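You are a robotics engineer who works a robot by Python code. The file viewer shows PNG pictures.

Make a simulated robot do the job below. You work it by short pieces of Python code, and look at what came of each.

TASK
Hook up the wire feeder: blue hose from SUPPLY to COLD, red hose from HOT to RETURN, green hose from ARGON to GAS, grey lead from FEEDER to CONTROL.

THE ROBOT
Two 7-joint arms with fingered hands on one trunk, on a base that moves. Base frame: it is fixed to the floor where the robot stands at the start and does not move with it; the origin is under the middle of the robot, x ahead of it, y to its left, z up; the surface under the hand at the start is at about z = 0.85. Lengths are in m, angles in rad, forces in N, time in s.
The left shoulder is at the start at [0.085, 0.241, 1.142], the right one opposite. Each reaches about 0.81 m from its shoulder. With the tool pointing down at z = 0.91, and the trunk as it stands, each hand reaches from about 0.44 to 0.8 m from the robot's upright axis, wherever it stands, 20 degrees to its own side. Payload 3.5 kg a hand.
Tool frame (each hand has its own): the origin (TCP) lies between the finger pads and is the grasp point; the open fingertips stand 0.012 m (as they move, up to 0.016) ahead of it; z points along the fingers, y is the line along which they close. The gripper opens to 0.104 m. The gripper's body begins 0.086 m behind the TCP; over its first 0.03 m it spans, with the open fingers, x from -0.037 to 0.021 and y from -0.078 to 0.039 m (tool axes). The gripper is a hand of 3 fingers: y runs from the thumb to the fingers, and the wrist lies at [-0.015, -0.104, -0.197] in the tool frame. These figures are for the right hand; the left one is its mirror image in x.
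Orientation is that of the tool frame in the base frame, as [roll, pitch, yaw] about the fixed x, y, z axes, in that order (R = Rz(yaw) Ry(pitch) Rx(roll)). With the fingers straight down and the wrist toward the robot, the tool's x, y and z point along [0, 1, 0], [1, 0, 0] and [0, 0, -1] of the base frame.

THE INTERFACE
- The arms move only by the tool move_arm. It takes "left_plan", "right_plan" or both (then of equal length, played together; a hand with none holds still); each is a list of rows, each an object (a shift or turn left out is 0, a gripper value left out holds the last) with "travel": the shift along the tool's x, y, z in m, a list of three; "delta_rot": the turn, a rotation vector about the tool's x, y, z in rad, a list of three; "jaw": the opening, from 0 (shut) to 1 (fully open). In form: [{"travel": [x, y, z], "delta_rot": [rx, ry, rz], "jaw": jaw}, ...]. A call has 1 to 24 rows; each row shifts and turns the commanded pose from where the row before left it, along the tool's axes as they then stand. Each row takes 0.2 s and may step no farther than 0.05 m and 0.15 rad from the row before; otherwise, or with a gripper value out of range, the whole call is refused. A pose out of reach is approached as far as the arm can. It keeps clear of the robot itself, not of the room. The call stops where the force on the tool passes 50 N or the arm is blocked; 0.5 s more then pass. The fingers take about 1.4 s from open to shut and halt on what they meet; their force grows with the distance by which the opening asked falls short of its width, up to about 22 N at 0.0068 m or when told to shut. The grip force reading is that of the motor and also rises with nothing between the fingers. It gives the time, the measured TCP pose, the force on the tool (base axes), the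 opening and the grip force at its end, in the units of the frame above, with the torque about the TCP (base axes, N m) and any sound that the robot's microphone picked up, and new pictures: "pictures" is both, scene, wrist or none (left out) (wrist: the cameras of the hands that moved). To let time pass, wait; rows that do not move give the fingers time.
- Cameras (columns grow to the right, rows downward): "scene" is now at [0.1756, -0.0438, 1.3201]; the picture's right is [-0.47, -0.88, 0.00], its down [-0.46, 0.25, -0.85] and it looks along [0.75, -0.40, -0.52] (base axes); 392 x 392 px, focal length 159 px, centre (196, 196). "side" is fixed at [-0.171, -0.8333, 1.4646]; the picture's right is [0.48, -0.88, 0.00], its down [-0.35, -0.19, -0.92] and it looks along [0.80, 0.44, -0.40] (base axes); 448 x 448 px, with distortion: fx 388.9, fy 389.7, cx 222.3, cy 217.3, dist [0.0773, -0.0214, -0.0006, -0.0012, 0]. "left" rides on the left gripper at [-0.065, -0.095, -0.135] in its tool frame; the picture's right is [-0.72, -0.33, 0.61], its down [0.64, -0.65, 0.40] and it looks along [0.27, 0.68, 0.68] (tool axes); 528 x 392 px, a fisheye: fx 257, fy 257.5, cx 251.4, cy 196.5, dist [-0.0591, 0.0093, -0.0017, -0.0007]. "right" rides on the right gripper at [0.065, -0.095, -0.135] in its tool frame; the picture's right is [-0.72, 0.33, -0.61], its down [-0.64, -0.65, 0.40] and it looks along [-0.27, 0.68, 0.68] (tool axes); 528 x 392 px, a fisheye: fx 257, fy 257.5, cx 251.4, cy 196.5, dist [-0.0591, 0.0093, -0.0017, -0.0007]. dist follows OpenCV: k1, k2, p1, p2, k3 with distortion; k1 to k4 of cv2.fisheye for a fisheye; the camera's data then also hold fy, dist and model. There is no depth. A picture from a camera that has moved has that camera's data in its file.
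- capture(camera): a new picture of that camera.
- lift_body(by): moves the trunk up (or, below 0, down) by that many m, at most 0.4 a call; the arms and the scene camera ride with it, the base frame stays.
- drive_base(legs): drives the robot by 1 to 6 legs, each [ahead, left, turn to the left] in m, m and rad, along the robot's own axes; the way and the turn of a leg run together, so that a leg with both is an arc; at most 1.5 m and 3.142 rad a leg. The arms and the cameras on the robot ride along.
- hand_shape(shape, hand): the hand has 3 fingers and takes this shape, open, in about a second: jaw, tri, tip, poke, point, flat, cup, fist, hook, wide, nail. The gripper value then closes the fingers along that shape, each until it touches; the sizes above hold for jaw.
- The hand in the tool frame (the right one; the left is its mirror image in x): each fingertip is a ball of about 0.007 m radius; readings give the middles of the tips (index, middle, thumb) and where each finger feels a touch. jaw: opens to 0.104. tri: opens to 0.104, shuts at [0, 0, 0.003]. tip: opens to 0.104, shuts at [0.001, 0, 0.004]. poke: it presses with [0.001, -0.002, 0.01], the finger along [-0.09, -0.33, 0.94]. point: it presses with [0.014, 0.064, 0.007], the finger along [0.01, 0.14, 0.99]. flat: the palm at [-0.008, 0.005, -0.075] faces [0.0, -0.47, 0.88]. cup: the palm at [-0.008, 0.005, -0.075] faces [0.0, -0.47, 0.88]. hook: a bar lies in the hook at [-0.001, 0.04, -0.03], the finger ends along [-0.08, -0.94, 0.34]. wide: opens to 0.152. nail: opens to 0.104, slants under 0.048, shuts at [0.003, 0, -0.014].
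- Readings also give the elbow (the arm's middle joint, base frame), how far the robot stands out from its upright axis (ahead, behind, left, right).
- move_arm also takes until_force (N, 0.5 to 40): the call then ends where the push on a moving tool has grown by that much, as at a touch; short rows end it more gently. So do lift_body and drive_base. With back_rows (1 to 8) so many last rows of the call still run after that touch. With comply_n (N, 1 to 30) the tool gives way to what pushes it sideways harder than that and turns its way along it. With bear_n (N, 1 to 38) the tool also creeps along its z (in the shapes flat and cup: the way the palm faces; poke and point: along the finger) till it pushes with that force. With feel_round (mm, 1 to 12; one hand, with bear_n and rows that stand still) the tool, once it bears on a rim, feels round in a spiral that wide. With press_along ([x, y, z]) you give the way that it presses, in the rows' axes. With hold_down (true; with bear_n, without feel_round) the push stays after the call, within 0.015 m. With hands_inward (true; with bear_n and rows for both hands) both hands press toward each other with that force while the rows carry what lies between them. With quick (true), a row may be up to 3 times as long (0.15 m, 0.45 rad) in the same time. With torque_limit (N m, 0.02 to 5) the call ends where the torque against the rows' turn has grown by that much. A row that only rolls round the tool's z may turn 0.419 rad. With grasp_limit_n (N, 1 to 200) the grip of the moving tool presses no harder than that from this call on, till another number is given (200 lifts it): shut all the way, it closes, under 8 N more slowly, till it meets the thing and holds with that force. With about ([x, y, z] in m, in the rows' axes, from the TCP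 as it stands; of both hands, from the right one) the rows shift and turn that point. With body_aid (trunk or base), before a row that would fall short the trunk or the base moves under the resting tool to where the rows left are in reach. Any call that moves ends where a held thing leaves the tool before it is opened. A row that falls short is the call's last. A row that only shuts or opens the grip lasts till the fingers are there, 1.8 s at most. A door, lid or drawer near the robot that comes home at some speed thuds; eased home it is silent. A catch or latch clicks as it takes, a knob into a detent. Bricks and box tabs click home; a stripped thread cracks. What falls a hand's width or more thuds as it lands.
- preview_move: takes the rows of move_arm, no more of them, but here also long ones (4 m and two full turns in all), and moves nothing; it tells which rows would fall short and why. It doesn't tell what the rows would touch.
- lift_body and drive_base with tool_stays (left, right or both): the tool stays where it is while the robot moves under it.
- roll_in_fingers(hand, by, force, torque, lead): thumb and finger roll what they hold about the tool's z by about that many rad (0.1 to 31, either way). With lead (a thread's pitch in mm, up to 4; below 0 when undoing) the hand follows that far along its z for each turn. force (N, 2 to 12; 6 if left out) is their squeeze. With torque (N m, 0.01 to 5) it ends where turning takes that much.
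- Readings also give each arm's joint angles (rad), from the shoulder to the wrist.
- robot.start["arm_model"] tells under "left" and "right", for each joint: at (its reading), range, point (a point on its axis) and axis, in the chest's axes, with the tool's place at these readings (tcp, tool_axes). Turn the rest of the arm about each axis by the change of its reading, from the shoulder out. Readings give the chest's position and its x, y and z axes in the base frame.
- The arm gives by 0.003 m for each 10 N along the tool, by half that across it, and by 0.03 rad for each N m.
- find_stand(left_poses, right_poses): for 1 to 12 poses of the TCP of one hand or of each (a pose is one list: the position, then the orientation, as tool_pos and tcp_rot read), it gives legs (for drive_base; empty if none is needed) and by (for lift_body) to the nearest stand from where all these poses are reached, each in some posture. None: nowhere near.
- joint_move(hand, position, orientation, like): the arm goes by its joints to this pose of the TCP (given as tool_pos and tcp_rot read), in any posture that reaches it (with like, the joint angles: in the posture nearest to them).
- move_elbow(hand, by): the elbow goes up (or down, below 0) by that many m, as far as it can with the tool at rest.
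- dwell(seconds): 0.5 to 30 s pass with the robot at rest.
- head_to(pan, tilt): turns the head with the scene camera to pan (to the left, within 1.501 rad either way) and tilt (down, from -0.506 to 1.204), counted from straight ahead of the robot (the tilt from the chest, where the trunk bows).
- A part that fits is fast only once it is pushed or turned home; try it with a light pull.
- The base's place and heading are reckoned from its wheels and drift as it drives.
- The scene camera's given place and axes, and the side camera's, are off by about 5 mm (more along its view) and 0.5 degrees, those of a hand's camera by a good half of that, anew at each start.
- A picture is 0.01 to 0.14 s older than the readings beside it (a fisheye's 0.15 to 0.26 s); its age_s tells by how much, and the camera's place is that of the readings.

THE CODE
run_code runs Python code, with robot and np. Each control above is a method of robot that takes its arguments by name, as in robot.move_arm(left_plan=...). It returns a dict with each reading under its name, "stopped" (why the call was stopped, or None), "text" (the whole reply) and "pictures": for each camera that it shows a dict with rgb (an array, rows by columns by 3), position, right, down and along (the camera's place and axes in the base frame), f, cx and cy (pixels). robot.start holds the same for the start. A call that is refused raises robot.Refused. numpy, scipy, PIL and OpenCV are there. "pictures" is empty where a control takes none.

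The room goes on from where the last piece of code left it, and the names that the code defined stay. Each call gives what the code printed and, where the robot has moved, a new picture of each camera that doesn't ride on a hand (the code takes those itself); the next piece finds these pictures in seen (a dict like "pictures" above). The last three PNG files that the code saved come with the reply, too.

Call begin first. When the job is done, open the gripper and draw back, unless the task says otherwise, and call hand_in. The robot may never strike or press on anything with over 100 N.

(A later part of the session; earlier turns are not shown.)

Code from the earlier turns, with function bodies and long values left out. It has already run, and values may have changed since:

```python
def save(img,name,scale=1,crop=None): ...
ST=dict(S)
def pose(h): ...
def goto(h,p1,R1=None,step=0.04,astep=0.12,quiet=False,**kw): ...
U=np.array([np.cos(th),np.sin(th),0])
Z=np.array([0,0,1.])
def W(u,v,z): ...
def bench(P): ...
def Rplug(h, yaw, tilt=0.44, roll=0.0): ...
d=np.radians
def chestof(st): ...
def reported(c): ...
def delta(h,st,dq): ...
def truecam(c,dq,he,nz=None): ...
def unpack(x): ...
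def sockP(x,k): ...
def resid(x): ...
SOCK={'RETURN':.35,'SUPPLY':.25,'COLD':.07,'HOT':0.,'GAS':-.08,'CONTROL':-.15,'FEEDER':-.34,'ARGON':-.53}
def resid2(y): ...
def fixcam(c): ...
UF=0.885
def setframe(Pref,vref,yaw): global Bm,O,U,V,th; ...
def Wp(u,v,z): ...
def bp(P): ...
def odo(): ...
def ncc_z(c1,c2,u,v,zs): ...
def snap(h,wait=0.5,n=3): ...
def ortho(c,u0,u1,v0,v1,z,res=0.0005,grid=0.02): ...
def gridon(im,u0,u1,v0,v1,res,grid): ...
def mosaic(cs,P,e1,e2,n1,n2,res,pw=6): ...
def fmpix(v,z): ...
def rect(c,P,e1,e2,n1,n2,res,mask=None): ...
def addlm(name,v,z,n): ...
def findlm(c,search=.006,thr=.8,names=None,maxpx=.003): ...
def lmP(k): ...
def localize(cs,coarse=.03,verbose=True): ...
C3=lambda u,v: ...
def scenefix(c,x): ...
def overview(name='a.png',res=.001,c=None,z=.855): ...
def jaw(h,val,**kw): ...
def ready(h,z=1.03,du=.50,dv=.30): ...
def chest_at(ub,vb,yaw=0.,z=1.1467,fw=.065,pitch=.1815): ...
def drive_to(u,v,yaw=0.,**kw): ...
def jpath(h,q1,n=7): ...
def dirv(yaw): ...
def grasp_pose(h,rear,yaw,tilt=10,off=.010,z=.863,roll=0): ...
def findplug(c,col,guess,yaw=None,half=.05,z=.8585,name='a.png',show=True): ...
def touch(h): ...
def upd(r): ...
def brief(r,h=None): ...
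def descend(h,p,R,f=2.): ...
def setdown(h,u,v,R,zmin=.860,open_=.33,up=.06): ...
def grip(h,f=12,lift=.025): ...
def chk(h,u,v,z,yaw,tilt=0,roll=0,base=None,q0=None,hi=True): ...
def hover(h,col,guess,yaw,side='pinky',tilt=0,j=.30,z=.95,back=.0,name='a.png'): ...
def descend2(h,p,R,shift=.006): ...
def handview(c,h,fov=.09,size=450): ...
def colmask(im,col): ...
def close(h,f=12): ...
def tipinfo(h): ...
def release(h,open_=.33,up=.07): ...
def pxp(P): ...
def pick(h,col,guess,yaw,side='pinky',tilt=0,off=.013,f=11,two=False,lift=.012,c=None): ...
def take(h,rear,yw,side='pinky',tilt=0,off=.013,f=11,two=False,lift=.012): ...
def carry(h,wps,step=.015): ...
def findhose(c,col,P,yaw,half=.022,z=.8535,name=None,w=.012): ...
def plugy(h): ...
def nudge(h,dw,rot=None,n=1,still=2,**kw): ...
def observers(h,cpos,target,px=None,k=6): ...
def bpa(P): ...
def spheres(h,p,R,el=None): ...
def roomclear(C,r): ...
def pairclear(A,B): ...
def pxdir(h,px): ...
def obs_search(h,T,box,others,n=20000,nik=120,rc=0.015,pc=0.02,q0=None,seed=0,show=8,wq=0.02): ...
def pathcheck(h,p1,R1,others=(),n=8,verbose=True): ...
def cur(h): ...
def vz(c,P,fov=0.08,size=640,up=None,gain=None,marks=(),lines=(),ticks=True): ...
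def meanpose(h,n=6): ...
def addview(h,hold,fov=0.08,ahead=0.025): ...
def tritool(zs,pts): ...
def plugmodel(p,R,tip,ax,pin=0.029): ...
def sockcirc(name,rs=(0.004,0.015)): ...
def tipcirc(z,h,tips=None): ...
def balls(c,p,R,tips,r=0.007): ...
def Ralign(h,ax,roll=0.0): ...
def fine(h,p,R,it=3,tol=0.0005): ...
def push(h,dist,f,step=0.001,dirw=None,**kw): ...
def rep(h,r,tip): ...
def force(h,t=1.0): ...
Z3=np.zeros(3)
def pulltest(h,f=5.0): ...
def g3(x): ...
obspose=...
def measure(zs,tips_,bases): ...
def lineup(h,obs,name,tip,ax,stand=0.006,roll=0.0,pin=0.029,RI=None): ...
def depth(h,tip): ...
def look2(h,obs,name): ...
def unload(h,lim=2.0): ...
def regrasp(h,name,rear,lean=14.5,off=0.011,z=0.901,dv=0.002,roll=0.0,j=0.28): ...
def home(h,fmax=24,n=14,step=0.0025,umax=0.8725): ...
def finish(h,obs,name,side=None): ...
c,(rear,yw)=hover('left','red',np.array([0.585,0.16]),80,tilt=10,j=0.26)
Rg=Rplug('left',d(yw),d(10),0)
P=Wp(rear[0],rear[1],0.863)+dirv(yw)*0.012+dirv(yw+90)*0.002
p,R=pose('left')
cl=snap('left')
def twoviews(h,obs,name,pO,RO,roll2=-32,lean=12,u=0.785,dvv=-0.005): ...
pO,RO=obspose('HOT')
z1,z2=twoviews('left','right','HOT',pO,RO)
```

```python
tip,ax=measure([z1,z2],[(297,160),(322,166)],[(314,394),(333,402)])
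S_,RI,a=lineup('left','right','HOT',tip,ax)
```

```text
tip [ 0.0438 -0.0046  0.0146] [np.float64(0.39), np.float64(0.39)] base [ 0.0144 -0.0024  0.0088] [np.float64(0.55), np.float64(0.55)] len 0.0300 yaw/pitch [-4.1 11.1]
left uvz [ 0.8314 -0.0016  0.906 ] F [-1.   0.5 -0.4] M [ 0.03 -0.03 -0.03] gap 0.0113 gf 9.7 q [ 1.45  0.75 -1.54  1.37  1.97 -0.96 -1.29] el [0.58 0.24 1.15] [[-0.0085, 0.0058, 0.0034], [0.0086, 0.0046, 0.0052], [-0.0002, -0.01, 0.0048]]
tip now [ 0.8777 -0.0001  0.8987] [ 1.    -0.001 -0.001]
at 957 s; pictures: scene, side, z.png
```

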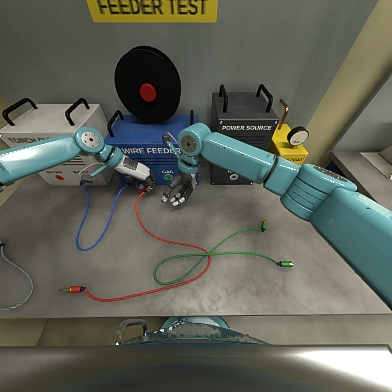

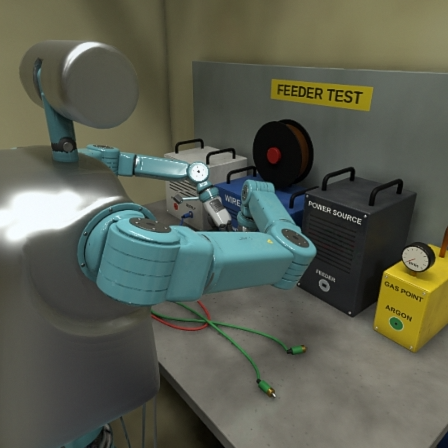

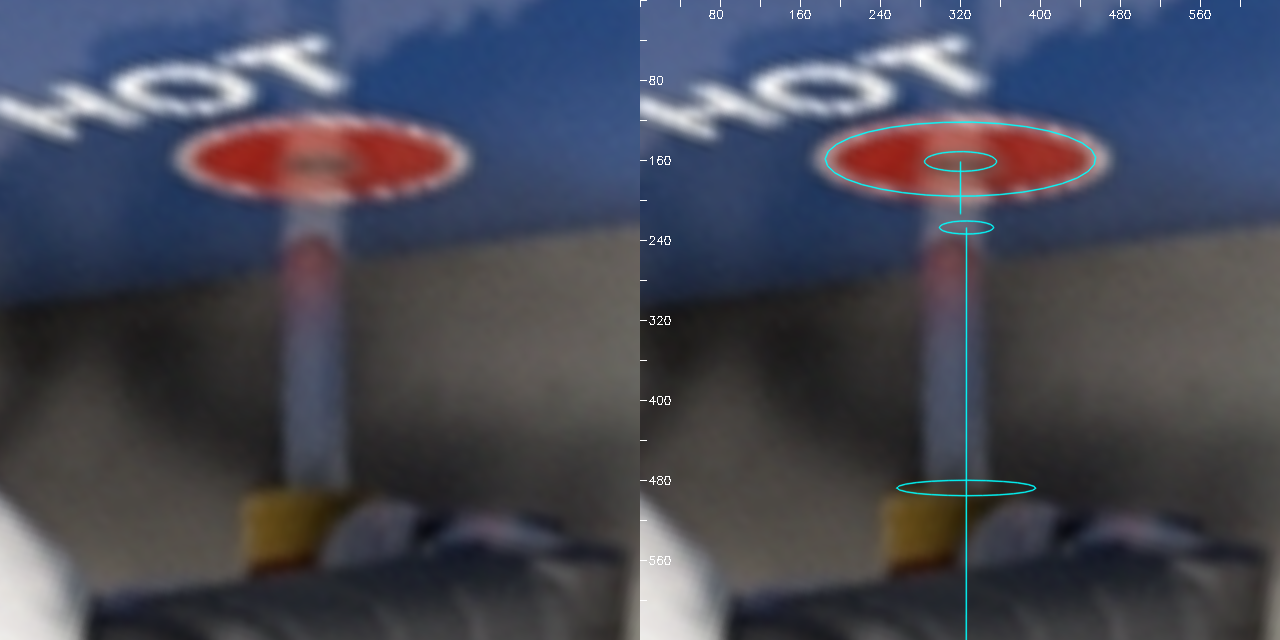

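```python
def feed(h,tip,first=0.013,dmax=0.014,fl=9):
    r=push(h,first,3); rep(h,r,tip)
    if depth(h,tip)>0.003 and not r['stopped']:
        for k in range(8):
            F=bench(np.array(ST[h+'_contact_force']))
            r=push(h,0.002,max(2,fl+F[0]),step=0.001); rep(h,r,tip)
            if r['stopped'] or depth(h,tip)>dmax or bench(np.array(ST[h+'_contact_force']))[0]<-(fl-0.5): break
    return depth(h,tip)
nudge('left',W(0,-0.0015,0.0008))
print(feed('left',tip,first=0.014))
look2('left','right','HOT');
```

```text
tip [0.8935 0.0005 0.901 ] F [ 0.1 -0.5 -0.6] M [-0.   -0.02 -0.02] gap 0.0112 gf 9.9 [[-0.0089, 0.0057, 0.0035], [0.0083, 0.0056, 0.0049], [0.0005, -0.0084, 0.0043]] | stop: None | heard: None
 tip [ 0.894  -0.0006  0.9005] F [-1.9 -0.3  0.5] M [-0.03  0.01 -0.06] gap 0.0113 gf 10.0 [[-0.0088, 0.0054, 0.0039], [0.0085, 0.0055, 0.0053], [-0.0003, -0.0091, 0.0041]] | stop: None | heard: None
 tip [0.8975 0.0008 0.9001] F [-3.  -0.6  0. ] M [-0.   -0.02 -0.04] gap 0.0112 gf 9.8 [[-0.0096, 0.006, 0.0043], [0.008, 0.0052, 0.0054], [-0.0004, -0.0092, 0.0037]] | stop: None | heard: None
 tip [ 0.8982 -0.0015  0.9006] F [-4.3 -1.3  0.7] M [-0.01  0.01 -0.05] gap 0.0117 gf 9.6 [[-0.0097, 0.0077, 0.0043], [0.0081, 0.0038, 0.0046], [-0.0028, -0.0086, 0.0039]] | stop: None | heard: None
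 tip [ 0.8996 -0.001   0.8994] F [-3.4 -0.9 -0.1] M [ 0.02  0.01 -0.02] gap 0.0099 gf 10.2 [[-0.0094, 0.0069, 0.0047], [0.0079, 0.0048, 0.0055], [-0.0013, -0.0084, 0.0055]] | stop: None | heard: None
0.01458037000852841
at 967 s; pictures: scene, side, z.png
```

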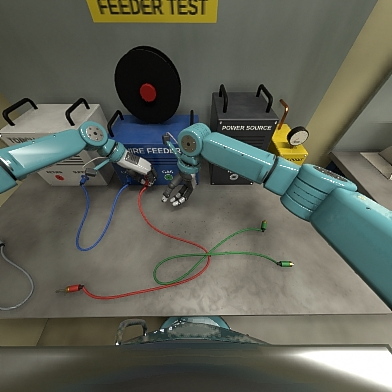

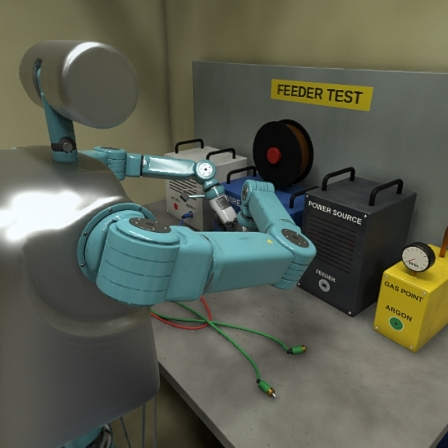

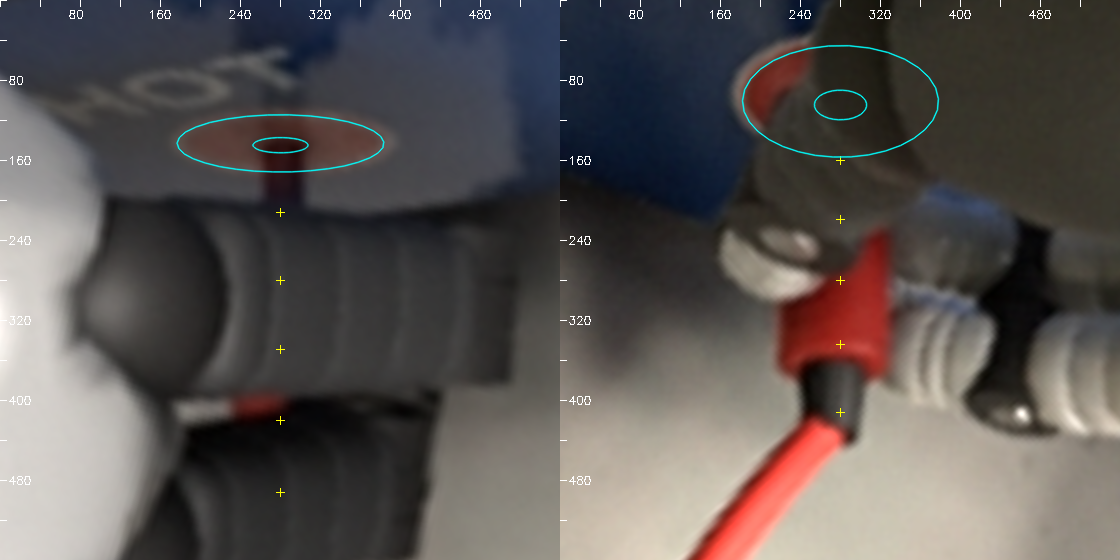

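```python
regrasp('left','HOT',0.045,j=0.3)
s=home('left'); print('snap',s)
if s: finish('left','right','HOT')
else: look2('left','right','HOT')
```

```text
regrasp at [ 0.8512 -0.0015  0.8997] want [ 0.8507 -0.002   0.901 ]
left uvz [ 0.8511 -0.0014  0.8996] F [0.1 0.1 0.2] M [-0.01  0.02 -0.02] gap 0.0084 gf 21.5 q [ 1.46  0.74 -1.56  1.36  1.92 -0.86 -1.24] el [0.58 0.24 1.15] [[-0.0075, 0.0073, 0.0026], [0.0091, 0.0069, 0.0024], [-0.0009, -0.008, 0.001]]
 tip [ 0.8515 -0.0013  0.9   ] F [-4.4  0.7 -0.3] M [ 0.03  0.01 -0.02] gap 0.0084 gf 21.7 [[-0.0083, 0.0071, 0.0022], [0.0092, 0.007, 0.0047], [0.0004, -0.008, 0.0011]] | stop: None | heard: None
 tip [ 0.8537 -0.0008  0.9014] F [-5.7  0.5 -0.9] M [-0.01  0.01 -0.02] gap 0.0082 gf 22.2 [[-0.0082, 0.0068, 0.002], [0.0094, 0.0074, 0.0043], [-0.0001, -0.0077, 0.0018]] | stop: None | heard: None
 tip [ 0.8551 -0.0008  0.8998] F [-8.3  1.4  0.7] M [-0.   -0.02  0.01] gap 0.0081 gf 22.1 [[-0.008, 0.0068, 0.0021], [0.0085, 0.0065, 0.0034], [0.0005, -0.0081, 0.0008]] | stop: None | heard: None
 tip [ 0.8565 -0.0021  0.9007] F [-8.9  1.1 -0.6] M [ 0.02 -0.01  0.07] gap 0.0083 gf 21.7 [[-0.0079, 0.0068, 0.0014], [0.0074, 0.0069, 0.0029], [0.0, -0.0084, 0.0011]] | stop: None | heard: None
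 tip [ 0.8583 -0.0011  0.9005] F [-12.5   1.3  -0.4] M [-0.05 -0.06 -0.01] gap 0.0086 gf 22.5 [[-0.0082, 0.0068, 0.0007], [0.0063, 0.0076, 0.0022], [-0.0012, -0.0081, 0.0006]] | stop: None | heard: None
 tip [ 0.8615 -0.0005  0.8998] F [-10.6   1.4  -0.7] M [-0.04 -0.04  0.  ] gap 0.0084 gf 22.9 [[-0.0076, 0.0065, 0.0008], [0.0087, 0.0074, 0.0029], [0.0004, -0.0081, 0.0009]] | stop: None | heard: None
 tip [0.8638 0.0006 0.8997] F [-11.4   2.1  -0.3] M [0.02 0.01 0.03] gap 0.0083 gf 21.8 [[-0.0079, 0.0064, 0.0016], [0.0083, 0.0077, 0.0024], [0.0006, -0.008, 0.0011]] | stop: None | heard: None
 tip [ 0.8666 -0.0011  0.9001] F [-11.1   3.   -0.6] M [-0.02 -0.01  0.06] gap 0.0077 gf 21.8 [[-0.0075, 0.0059, 0.0005], [0.0078, 0.0078, 0.0023], [0.0002, -0.009, 0.0017]] | stop: None | heard: snap
snap True
  pull [-0.0003  0.0004  0.0001] [-8.3  1.2  0.8] None
  pull [-0.0003  0.0003  0.0003] [-7.9  1.9 -0.2] None
  pull [-0.0005 -0.0009 -0.0015] [-3.5  1.6  0.3] None
  pull [-0.0008 -0.0007 -0.0012] [-2.   1.7  0.1] None
  pull [-0.001  -0.0008 -0.0014] [ 1.1  3.2 -0.3] None
  pull [-0.0015  0.0013 -0.0005] [ 3.1  1.2 -0.1] None
  pull [-0.0016  0.0013 -0.0004] [1.8 0.2 1. ] None
  pull [-0.0018  0.0012 -0.0005] [3.4 1.5 0. ] None
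  pull [-0.002   0.0012 -0.0005] [ 5.7  2.1 -0.4] None
 held at [ 5.9  1.2 -0.2] [-0.0027  0.0001  0.0007]
 relaxed [3.4 0.1 0.1]
left uvz [0.7813 0.0212 0.988 ] F [ 0.6 -0.3 -0.4] M [ 0.02 -0.    0.02] gap 0.0294 gf 0.0 q [ 1.62  1.01 -1.54  1.8   1.87 -0.94 -0.97] el [0.53 0.3  1.19]
at 996 s; pictures: scene, side, z.png
```

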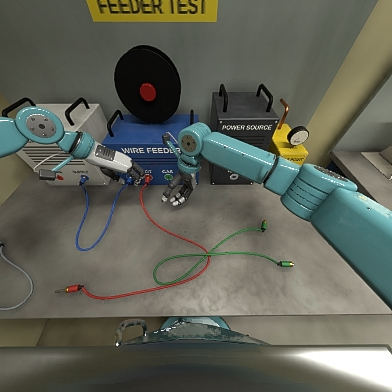

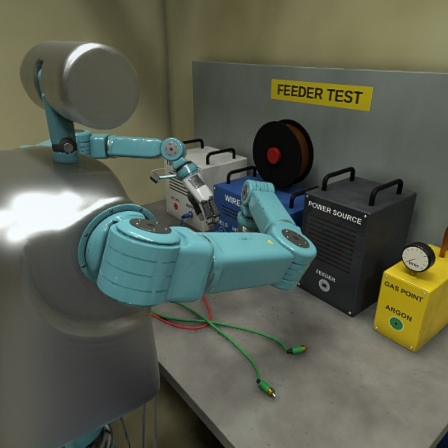

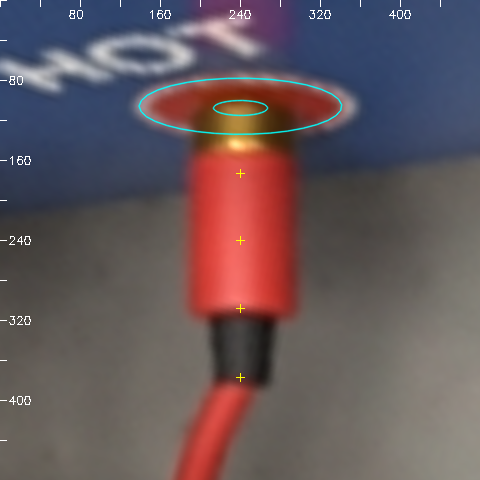

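```python
def seat(h,f=17):
    for k in range(8):
        F=bench(np.array(ST[h+'_contact_force']))
        if F[0]<-f: break
        r=push(h,0.0018,max(3,f+2+F[0]),step=0.0009); rep(h,r,Z3)
        if r['stopped']: break
goto('left',Wp(0.850,-0.002,0.94),Rplug('left',0,d(14.5),0),step=0.02)
goto('left',Wp(0.863,-0.002,0.915),Rplug('left',0,d(14.5),0),step=0.008)
regrasp('left','HOT',0.031,j=0.3,off=0.0105)
seat('left')
unload('left'); jaw('left',0.3); p,R=pose('left')
goto('left',p+W(-0.010,0,0.03),R,step=0.008,quiet=True); goto('left',p+W(-0.08,0.02,0.09),R,step=0.02)
c=snap('right'); mk=[S_-U*x for x in (0.01,0.02,0.03,0.04)]
S2=Wp(UF,SOCK['COLD'],0.9)
save(np.hstack([vz(c,S_-U*0.02,fov=0.07,size=480,lines=sockcirc('HOT'),marks=mk)['im'],vz(c,S2-U*0.02,fov=0.07,size=480,lines=sockcirc('COLD'),marks=[S2-U*x for x in (0.01,0.02,0.03,0.04)])['im']]),'z.png')
```

```text
left uvz [ 0.8523 -0.0036  0.941 ] F [-0.3 -0.6  0.1] M [-0.    0.01  0.01] gap 0.0294 gf 0.0 q [ 1.53  0.76 -1.54  1.41  1.92 -0.92 -1.18] el [0.58 0.25 1.17] 
left uvz [ 0.8639 -0.0018  0.9149] F [ 0.1 -0.1  0.4] M [-0.04  0.01  0.03] gap 0.0294 gf 0.0 q [ 1.47  0.71 -1.52  1.3   1.94 -0.92 -1.26] el [0.59 0.23 1.15] 
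regrasp at [ 0.8642 -0.0014  0.9019] want [ 0.8642 -0.002   0.901 ]
left uvz [ 0.8639 -0.0009  0.9021] F [-0.3  2.5 -0.2] M [ 0.01 -0.04  0.03] gap 0.0072 gf 22.4 q [ 1.44  0.7  -1.52  1.29  1.92 -0.9  -1.27] el [0.59 0.23 1.14] [[-0.0092, 0.0061, 0.0016], [0.0083, 0.006, 0.0032], [0.0004, -0.0087, 0.0019]]
 tip [ 0.8641 -0.001   0.9024] F [-2.3  2.9 -1.9] M [ 0.03 -0.02  0.01] gap 0.0075 gf 22.8 [[-0.0094, 0.0059, 0.0019], [0.0084, 0.0059, 0.0034], [-0.0003, -0.0096, 0.002]] | stop: None | heard: None
 tip [ 0.8637 -0.0011  0.901 ] F [-3.8  3.6 -0.3] M [ 0.04 -0.01 -0.04] gap 0.0076 gf 22.2 [[-0.0092, 0.0052, 0.0026], [0.008, 0.0057, 0.0031], [-0.0003, -0.0092, 0.0019]] | stop: None | heard: None
 tip [ 0.8641 -0.001   0.9009] F [-7.9  1.8  0.1] M [ 0.   -0.03  0.01] gap 0.0077 gf 21.9 [[-0.0066, 0.0059, 0.0019], [0.0078, 0.0063, 0.0027], [-0.0015, -0.0089, 0.0021]] | stop: None | heard: None
 tip [ 0.8657 -0.0021  0.9003] F [-11.2   3.3   0.4] M [ 0.    0.02 -0.02] gap 0.0078 gf 22.0 [[-0.0077, 0.0067, 0.0016], [0.0072, 0.0063, 0.0035], [-0.0012, -0.0078, 0.0023]] | stop: None | heard: None
 tip [ 0.8668 -0.0024  0.9009] F [-15.4   2.1  -0.5] M [0.   0.   0.01] gap 0.0077 gf 21.9 [[-0.0068, 0.0058, 0.0023], [0.0075, 0.0056, 0.0029], [-0.001, -0.0091, 0.0025]] | stop: None | heard: None
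 tip [ 0.8679 -0.002   0.9006] F [-17.6   4.5  -0.6] M [ 0.01 -0.02 -0.01] gap 0.0081 gf 22.5 [[-0.008, 0.0061, 0.0024], [0.0072, 0.0066, 0.0027], [-0.0014, -0.009, 0.0019]] | stop: None | heard: None
left uvz [0.7859 0.0193 0.9925] F [-0.4 -0.1 -0.5] M [ 0.    0.   -0.01] gap 0.0331 gf 0.2 q [ 1.6   0.99 -1.52  1.77  1.87 -0.95 -1.  ] el [0.53 0.3  1.2 ]
at 1019 s; pictures: scene, side, z.png
```

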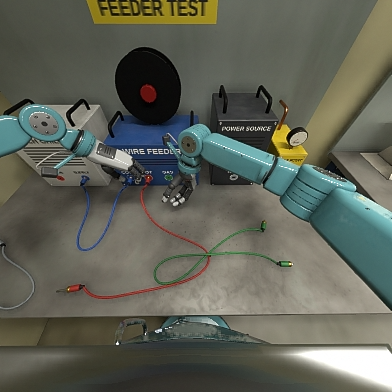

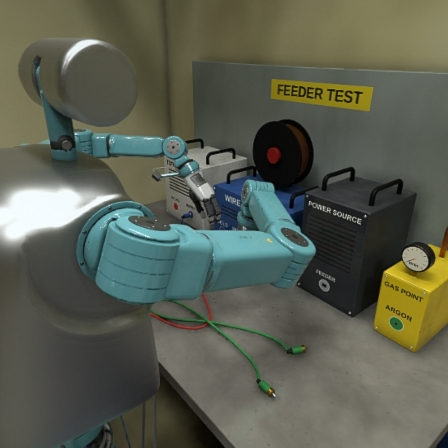

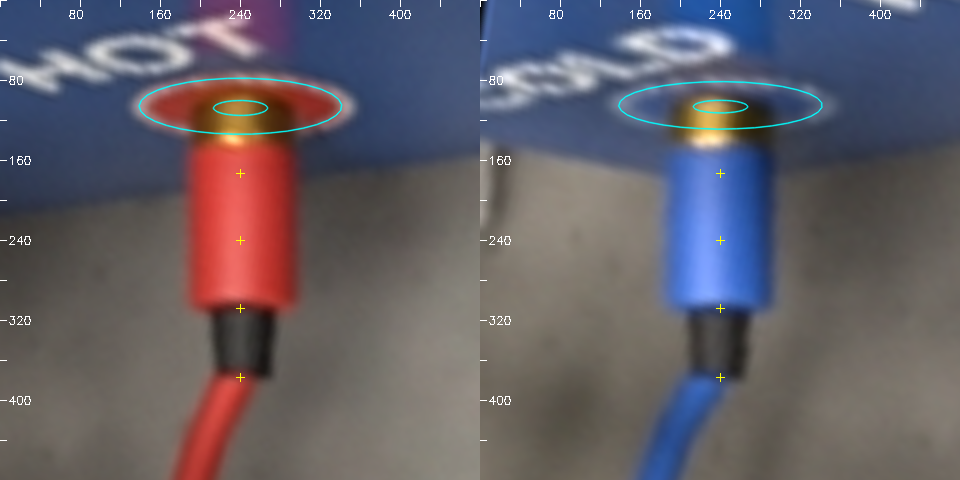

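```python
def park_obs(obs,pO,RO,pr=None):
    s=1 if obs=='right' else -1; oth='left' if obs=='right' else 'right'
    goto(obs,pO+W(-0.04,-0.03*s,0.09),RO,quiet=True)
    b=odo(); pr=Wp(b[0]+0.43,b[1]-0.24*s,1.06) if pr is None else pr; Rr=Rplug(obs,d(-10*s),d(10),0)
    w=pathcheck(obs,pr,Rr,[cur(oth)],verbose=False); assert w>0.025, w
    goto(obs,pr,Rr)
park_obs('right',pO,RO); ready('left')
overview('b.png')
for base in [(0.10,-0.15),(0.13,-0.15),(0.13,-0.05)]:
    chk('left',0.512,0.135,0.864,85,10,0,base=base)
for base in [(0.275,0.15),(0.275,0.17)]:
    chk('left',0.865,0.35,0.9,0,13,0,base=base)
```

```text
right uvz [ 0.7141 -0.4182  1.0592] F [-0.5 -0.7  0.9] M [-0.01 -0.    0.01] gap 0.0301 gf 0.1 q [ 1.32  1.19 -0.96  2.05  1.8  -1.24 -0.65] el [ 0.47 -0.69  1.17] 
left uvz [0.7809 0.1224 1.0298] F [ 0.1  0.6 -0.2] M [0.02 0.01 0.01] gap 0.0331 gf 0.0 q [ 1.82  1.24 -1.64  2.1   1.16 -1.06  0.37] el [0.47 0.34 1.22] 
left (0.512, 0.135, 0.864, 85) base (0.1, -0.15) q [ 0.13  0.8  -0.55  2.07  0.17 -1.2   0.67] err 0.000 0.000 marg 0.44 el [0.19 0.3  1.07]
left (0.512, 0.135, 0.864, 85) base (0.13, -0.15) q [ 0.01  0.83 -0.51  2.16  0.12 -1.21  0.7 ] err 0.000 0.000 marg 0.35 el [0.19 0.3  1.07]
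left (0.512, 0.135, 0.864, 85) base (0.13, -0.05) q [ 0.23  0.62 -0.82  2.14 -0.06 -1.44  0.82] err 0.000 0.000 marg 0.37 el [0.24 0.35 1.04]
left (0.865, 0.35, 0.9, 0) base (0.275, 0.15) q [ 0.95  0.38 -0.64  0.86  1.34 -1.26 -1.57] err 0.000 0.000 marg 0.75 el [0.56 0.49 1.12]
left (0.865, 0.35, 0.9, 0) base (0.275, 0.17) q [ 0.95  0.36 -0.67  0.88  1.32 -1.24 -1.53] err 0.000 0.000 marg 0.76 el [0.56 0.5  1.12]
at 1027 s; pictures: scene, side, b.png
```

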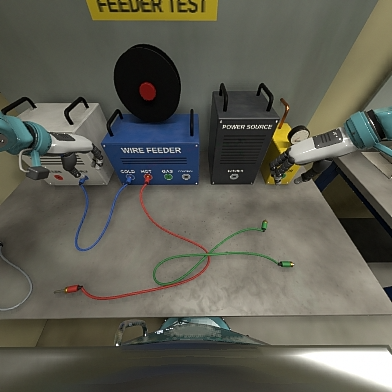

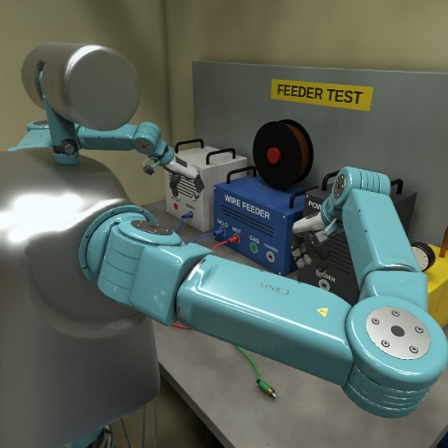

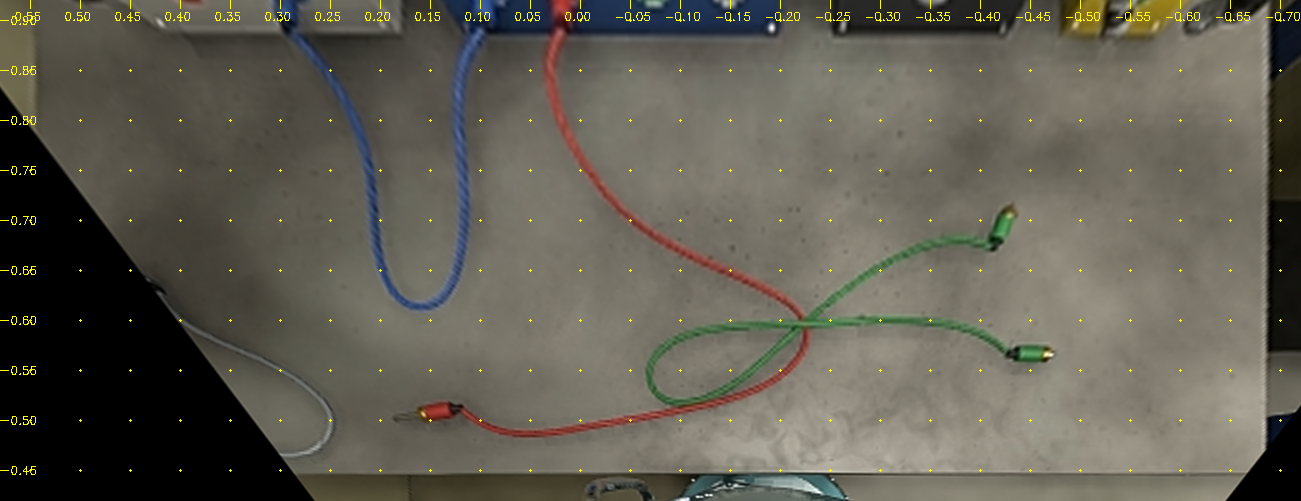

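```python
drive_to(0.09,-0.15)
cl=snap('left'); cr=snap('right'); localize([cl,cr])
w=pathcheck('left',Wp(0.51,0.15,0.95),Rplug('left',d(100),d(10),0),n=4)
c,(rear,yw)=hover('left','red',np.array([0.51,0.13]),100,tilt=10,j=0.31)
save(c['rgb'],'l.png',2)
```

```text
left uvz [0.6006 0.1508 1.0297] F [-0.6  0.5  0.9] M [ 0.   -0.03  0.01] gap 0.0331 gf 0.0 q [ 1.82  1.24 -1.64  2.1   1.16 -1.06  0.37] el [0.29 0.37 1.21] 
right uvz [ 0.5291 -0.3909  1.058 ] F [-0.4 -0.1  0.2] M [-0.03  0.01  0.01] gap 0.0301 gf 0.1 q [ 1.33  1.19 -0.95  2.05  1.8  -1.25 -0.64] el [ 0.29 -0.66  1.17] 
base [ 0.0988 -0.1485 -0.0067]
loc n 7 shift [ 0.0008 -0.001 ] dyaw 0.0003 med px 0.11 sd [0.0006 0.0006 0.0063]
loc n 18 shift [ 0.0009 -0.0007] dyaw -0.0063 med px 0.15 sd [0.0004 0.0004 0.0027]
0.25 [0.576 0.151 1.009] e 0.000 m 0.30 rc 0.143 pc 1.000 [ 1.77  1.26 -1.65  2.21  1.   -1.14  0.65] [0.28 0.37 1.21]
0.50 [0.554 0.15  0.99 ] e 0.000 m 0.21 rc 0.123 pc 1.000 [ 1.72  1.27 -1.67  2.3   0.87 -1.25  0.92] [0.28 0.37 1.2 ]
0.75 [0.532 0.15  0.97 ] e 0.000 m 0.14 rc 0.103 pc 1.000 [ 1.67  1.25 -1.7   2.37  0.78 -1.37  1.17] [0.28 0.37 1.2 ]
1.00 [0.51 0.15 0.95] e 0.000 m 0.09 rc 0.083 pc 1.000 [ 1.61  1.22 -1.72  2.42  0.71 -1.5   1.4 ] [0.29 0.36 1.19]
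left uvz [0.5062 0.1477 0.9536] F [-0.4  0.1 -0.7] M [ 0.   -0.01  0.02] gap 0.0331 gf 0.3 q [ 1.59  1.22 -1.69  2.44  0.71 -1.52  1.41] el [0.29 0.36 1.19] 
red rear [0.5093 0.1298] yaw 99.4 score 1.31
at 1032 s; pictures: scene, side, a.png, l.png
```

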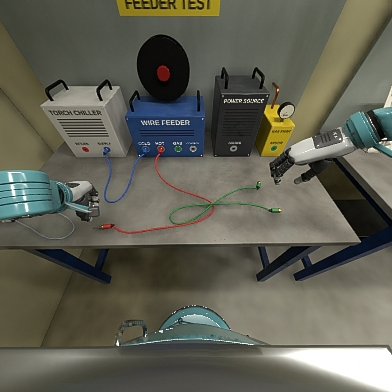

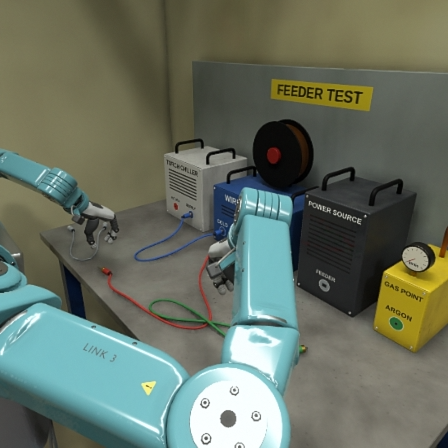

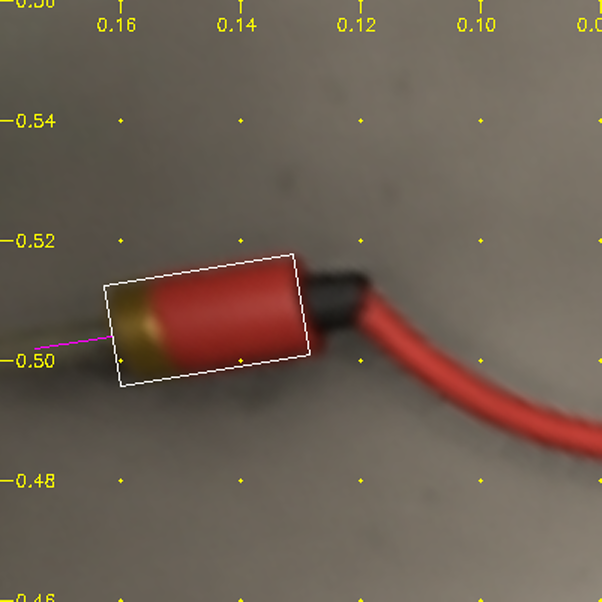

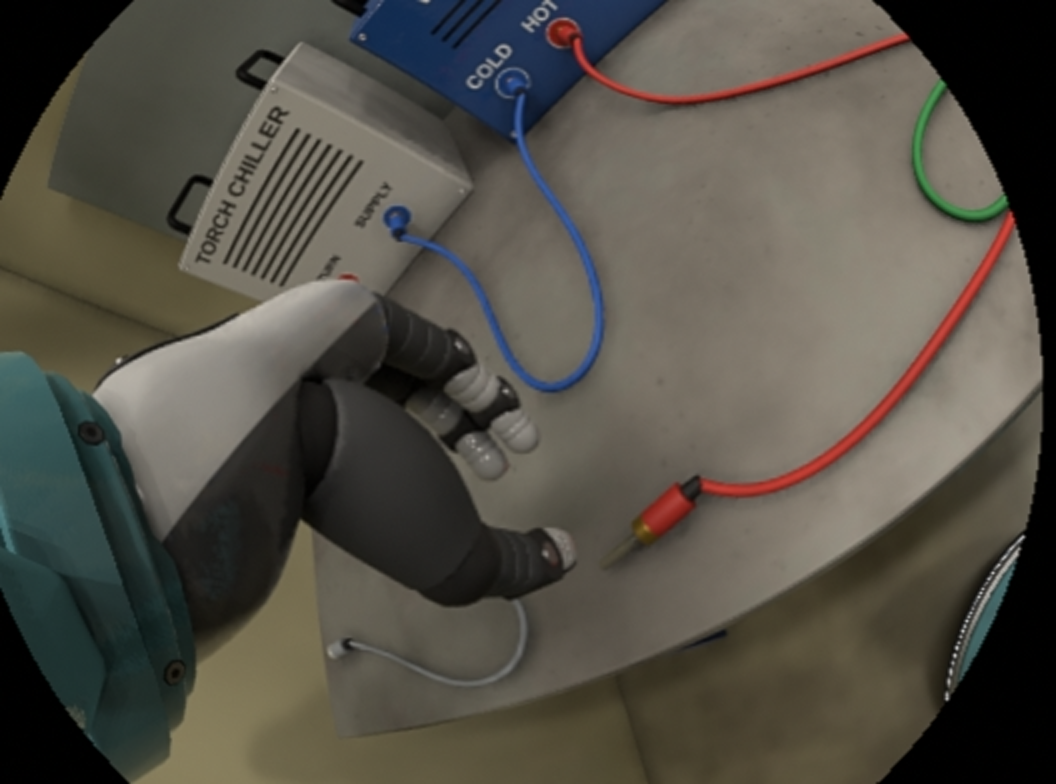

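```python
ok=take('left',rear,yw,tilt=10,off=0.0115,f=10); print(ok)
if ok and ST['left_grip_force']>5 and ST['left_finger_gap']>0.006:
    carry('left',[(0.53,0.19,0.885,80,10),(0.57,0.26,0.89,55,10)])
    overview('a.png')
    carry('left',[(0.60,0.31,0.895,35,10)])
overview('b.png');
```

```text
left uvz [0.5092 0.1402 0.8646] F [-0.   1.4  2.5] M [-0.02 -0.06  0.01] gap 0.032 gf 0.1 q [ 1.4   1.12 -1.83  2.31  0.43 -1.41  1.54] el [0.31 0.35 1.15] [[-0.0131, 0.0229, 0.0116], None, None]
STOPPED stopped in row 7 (left hand): the force on the tool changed by as much as was asked; the commanded pose now li
left uvz [0.5093 0.1398 0.8644] F [ 0.5 -0.   1.7] M [ 0.03 -0.02  0.03] gap 0.0107 gf 10.1 q [ 1.4   1.12 -1.83  2.31  0.43 -1.41  1.54] el [0.31 0.35 1.15] [[-0.0091, 0.0066, 0.005], [0.0091, 0.0058, 0.0051], [-0.0006, -0.01, 0.0033]]
left uvz [0.5089 0.1384 0.8745] F [ 0.6  0.1 -0.1] M [0.02 0.01 0.01] gap 0.0107 gf 9.6 q [ 1.42  1.13 -1.81  2.33  0.46 -1.42  1.52] el [0.31 0.35 1.16] [[-0.0092, 0.0062, 0.0036], [0.0086, 0.0061, 0.0043], [0.0002, -0.0103, 0.0043]]
  tips [[-0.0098, 0.011, 0.0043], [0.0098, 0.0103, 0.0042], [0.0002, -0.0149, 0.0026]]
True
left uvz [0.5279 0.1943 0.8854] F [ 0.7 -0.9 -0.2] M [-0.03  0.02  0.03] gap 0.0107 gf 10.2 q [ 1.48  1.38 -1.81  2.23  0.59 -0.96  0.99] el [0.24 0.38 1.18] [[-0.0094, 0.0062, 0.0043], [0.0089, 0.0059, 0.0052], [0.0, -0.0103, 0.0043]]
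left uvz [0.5716 0.2564 0.8923] F [-1.   0.1 -0.4] M [-0.04 -0.03  0.02] gap 0.0107 gf 9.7 q [ 1.56  1.44 -1.81  1.85  1.37 -0.55 -0.18] el [0.22 0.39 1.19] [[-0.0086, 0.0062, 0.0049], [0.0083, 0.0072, 0.0053], [0.0005, -0.009, 0.004]]
left uvz [0.5986 0.3105 0.8944] F [ 0.2 -0.3 -1.2] M [-0.01  0.02  0.01] gap 0.0107 gf 10.6 q [ 1.57  1.33 -1.78  1.39  2.19 -0.77 -1.28] el [0.26 0.38 1.18] [[-0.0093, 0.0069, 0.0043], [0.0091, 0.0062, 0.0048], [-0.0002, -0.0085, 0.0039]]
at 1047 s; pictures: scene, side, a.png, b.png
```

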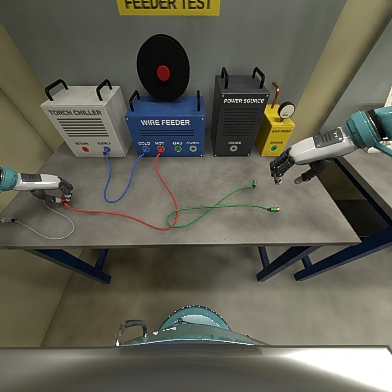

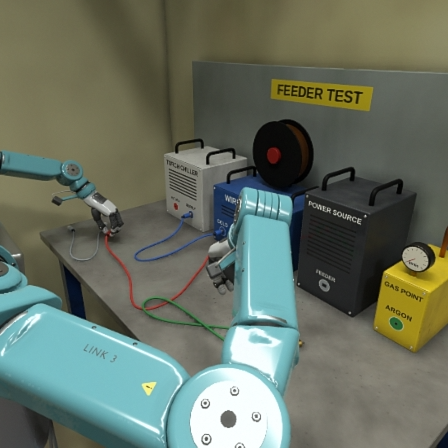

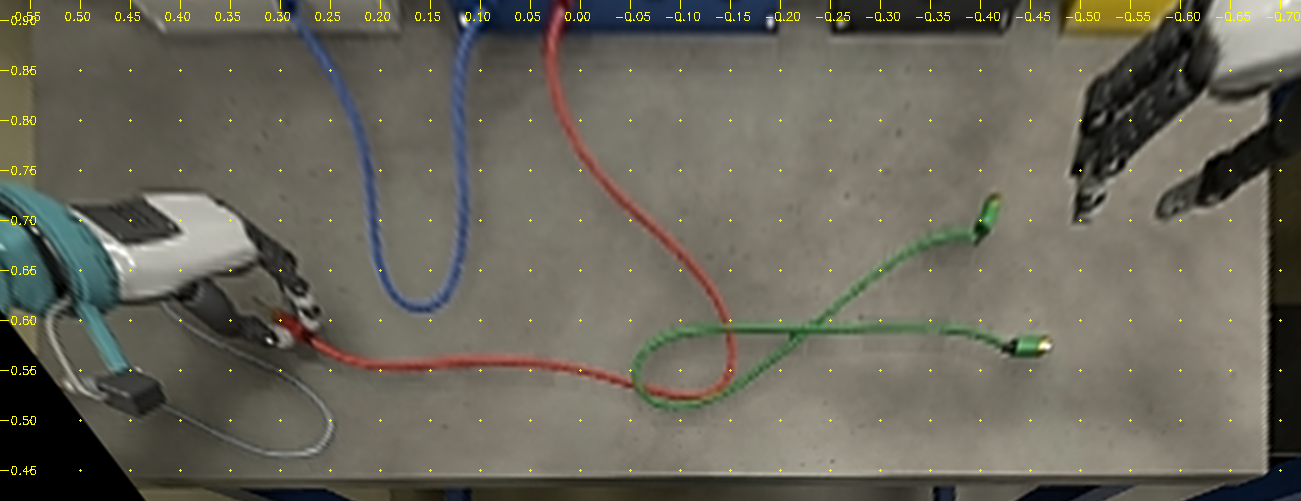

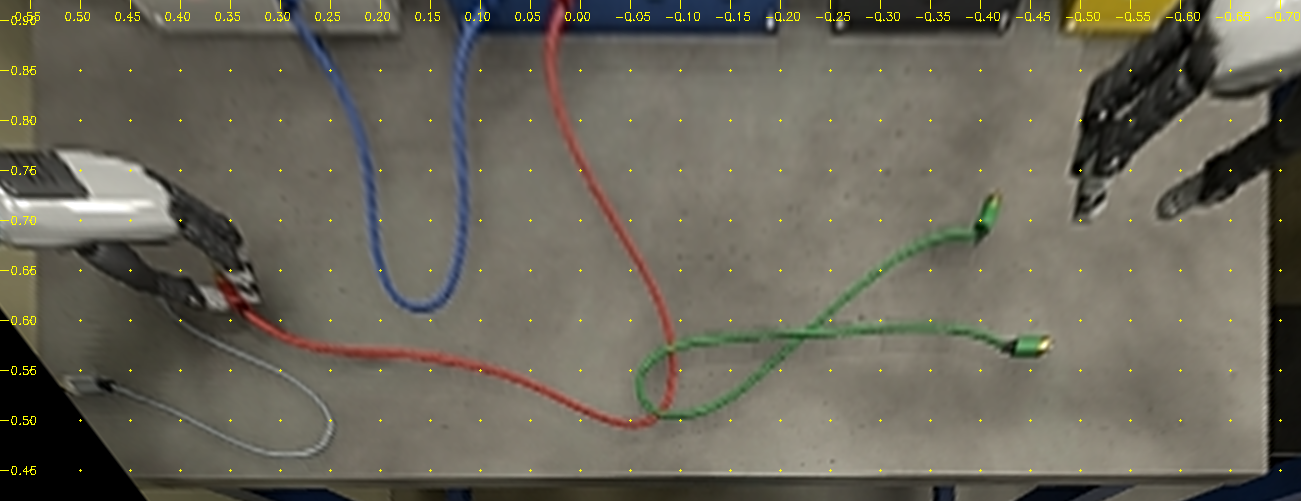

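```python
drive_to(0.15,0.02,tool_stays='left')
carry('left',[(0.61,0.40,0.90,30,10),(0.66,0.42,0.90,20,10)])
overview('a.png')
carry('left',[(0.70,0.40,0.90,12,10)])
drive_to(0.275,0.16,tool_stays='left')
overview('b.png'); print(ST['left_finger_gap'],ST['left_grip_force'],ST['stands out'])
```

```text
left uvz [0.6013 0.3136 0.8935] F [-1.1  0.5  0.5] M [-0.01 -0.02 -0.01] gap 0.0098 gf 9.5 q [ 1.64  1.32 -1.9   2.04  1.35 -0.57 -0.23] el [0.32 0.55 1.19] [[-0.0097, 0.0049, 0.0041], [0.0093, 0.0054, 0.0058], [-0.0005, -0.0101, 0.0031]]
right uvz [ 0.5823 -0.2156  1.0571] F [0.1 0.  0.6] M [ 0.01  0.01 -0.03] gap 0.0301 gf 0.0 q [ 1.33  1.19 -0.95  2.05  1.8  -1.25 -0.64] el [ 0.34 -0.49  1.17] 
base [0.1479 0.0254 0.0023]
left uvz [0.6098 0.4007 0.901 ] F [ 0.9  0.2 -0.5] M [0.02 0.01 0.  ] gap 0.0098 gf 10.5 q [ 1.59  1.41 -1.82  1.79  1.9  -0.65 -0.96] el [0.29 0.56 1.19] [[-0.0094, 0.0053, 0.0042], [0.0095, 0.0056, 0.0059], [0.0007, -0.01, 0.0038]]
left uvz [0.6607 0.4183 0.901 ] F [-0.1 -1.  -0.6] M [-0.01  0.01  0.01] gap 0.0098 gf 9.9 q [ 1.59  1.23 -1.79  1.44  2.19 -0.84 -1.39] el [0.34 0.54 1.18] [[-0.0094, 0.0044, 0.0045], [0.0091, 0.0061, 0.0063], [-0.0006, -0.0102, 0.0036]]
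left uvz [0.7001 0.401  0.9012] F [ 0.1 -0.5 -0.9] M [-0.01  0.02  0.01] gap 0.0099 gf 10.0 q [ 1.54  1.04 -1.72  1.18  2.28 -0.99 -1.57] el [0.39 0.51 1.18] [[-0.0076, 0.0053, 0.0038], [0.0078, 0.005, 0.0061], [-0.0001, -0.009, 0.004]]
left uvz [0.7014 0.4008 0.8992] F [-0.7  0.1 -0.1] M [ 0.01  0.   -0.03] gap 0.0099 gf 10.1 q [ 1.69  1.25 -1.96  2.06  1.69 -0.6  -0.77] el [0.46 0.68 1.2 ] [[-0.008, 0.0055, 0.0043], [0.0081, 0.0046, 0.0055], [0.0001, -0.0082, 0.0043]]
right uvz [ 0.7102 -0.0839  1.0581] F [ 0.5 -0.4 -0.9] M [ 0.   -0.01  0.  ] gap 0.0301 gf 0.1 q [ 1.32  1.19 -0.96  2.05  1.8  -1.24 -0.65] el [ 0.47 -0.35  1.17] 
base [ 0.2732  0.1614 -0.0147]
0.0099 10.1 [0.464, 0.24, 0.588, 0.584]
at 1059 s; pictures: scene, side, a.png, b.png
```

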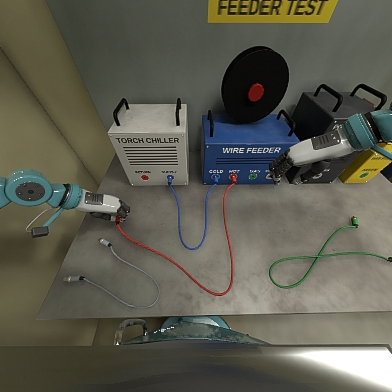

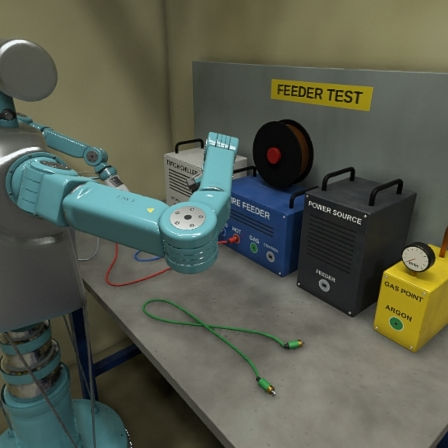

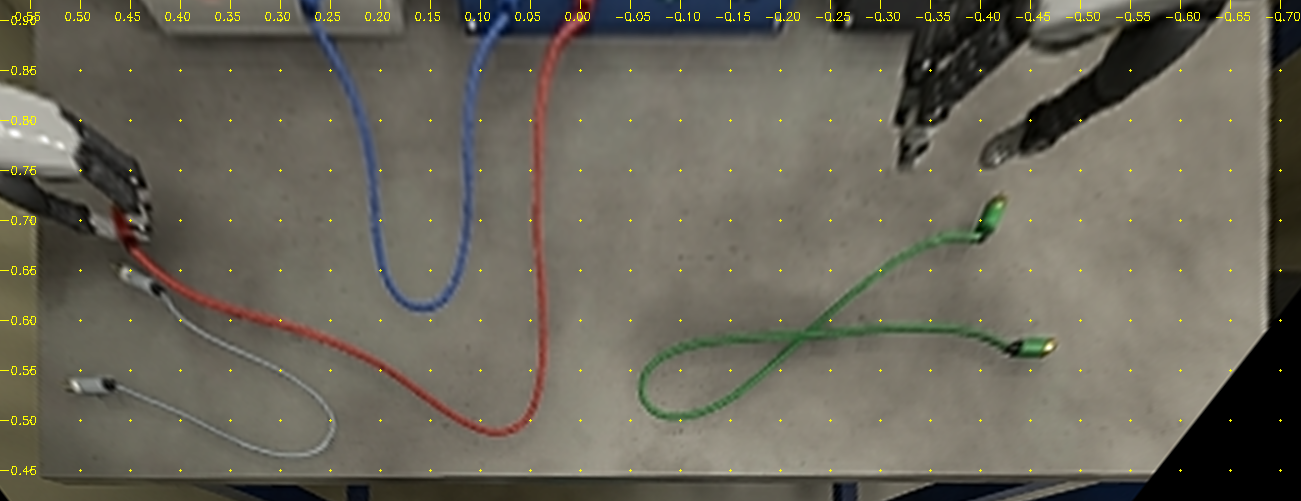

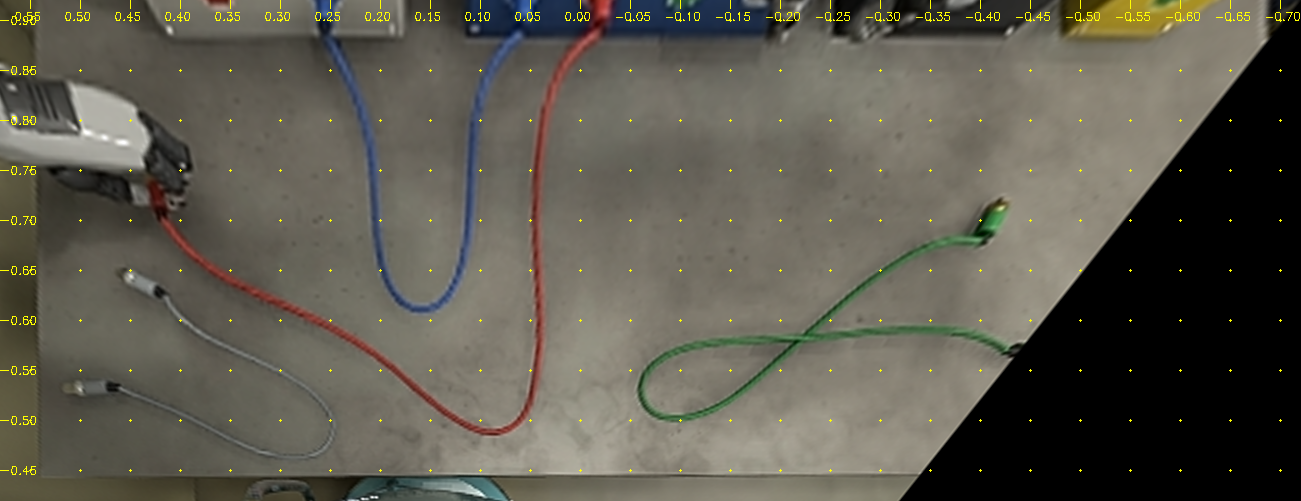

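```python
carry('left',[(0.76,0.35,0.90,3,11)])
cl=snap('left'); cr=snap('right'); localize([cl,cr])
pO,RO=obspose('RETURN'); print(roomclear(*spheres('right',pO,RO)))
z1,z2=twoviews('left','right','RETURN',pO,RO)
```

```text
left uvz [0.7592 0.348  0.9009] F [0.4 0.1 0. ] M [-0.01 -0.    0.02] gap 0.01 gf 10.3 q [ 1.63  0.98 -1.85  1.8   1.87 -0.67 -0.98] el [0.54 0.63 1.19] [[-0.0084, 0.0062, 0.0043], [0.0081, 0.0062, 0.0059], [-0.0005, -0.0089, 0.0037]]
loc n 5 shift [-0.0015 -0.0037] dyaw 0.0017 med px 0.06 sd [0.0004 0.0003 0.002 ]
loc n 9 shift [-0.0001 -0.0001] dyaw 0.0002 med px 0.07 sd [0.0003 0.0002 0.0013]
0.03002992089573195
left uvz [0.7852 0.3465 0.8992] F [-0.4  0.3 -0.2] M [-0.01 -0.03 -0.01] gap 0.01 gf 9.6 q [ 1.6   0.91 -1.8   1.67  1.94 -0.72 -1.1 ] el [0.55 0.62 1.18] [[-0.0077, 0.0055, 0.0032], [0.0086, 0.0068, 0.0054], [0.0004, -0.0084, 0.0039]]
path 0.06635379700737457
right uvz [0.7181 0.2208 1.0035] F [-0.2 -0.6 -0.2] M [ 0.01 -0.01 -0.05] gap 0.0301 gf 0.1 q [ 1.45  0.18 -1.24  1.5   1.49 -1.66  2.22] el [ 0.64 -0.11  1.14] 
right uvz [0.7517 0.2493 0.9251] F [-0.6 -0.2 -0.1] M [-0.01  0.02  0.  ] gap 0.0301 gf 0.0 q [ 1.36  0.04 -1.31  1.17  1.39 -1.53  2.02] el [ 0.63 -0.06  1.12] 
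localize: too few 1
left uvz [0.7835 0.3454 0.935 ] F [-0.7  0.2 -0.3] M [-0.01 -0.01 -0.02] gap 0.0103 gf 9.9 q [ 1.18  1.02 -1.37  1.51  2.65 -0.84 -1.8 ] el [0.51 0.65 1.12] [[-0.0091, 0.0056, 0.0041], [0.0092, 0.0059, 0.0056], [0.0001, -0.0091, 0.0035]]
at 1074 s; pictures: scene, side, z.png
```

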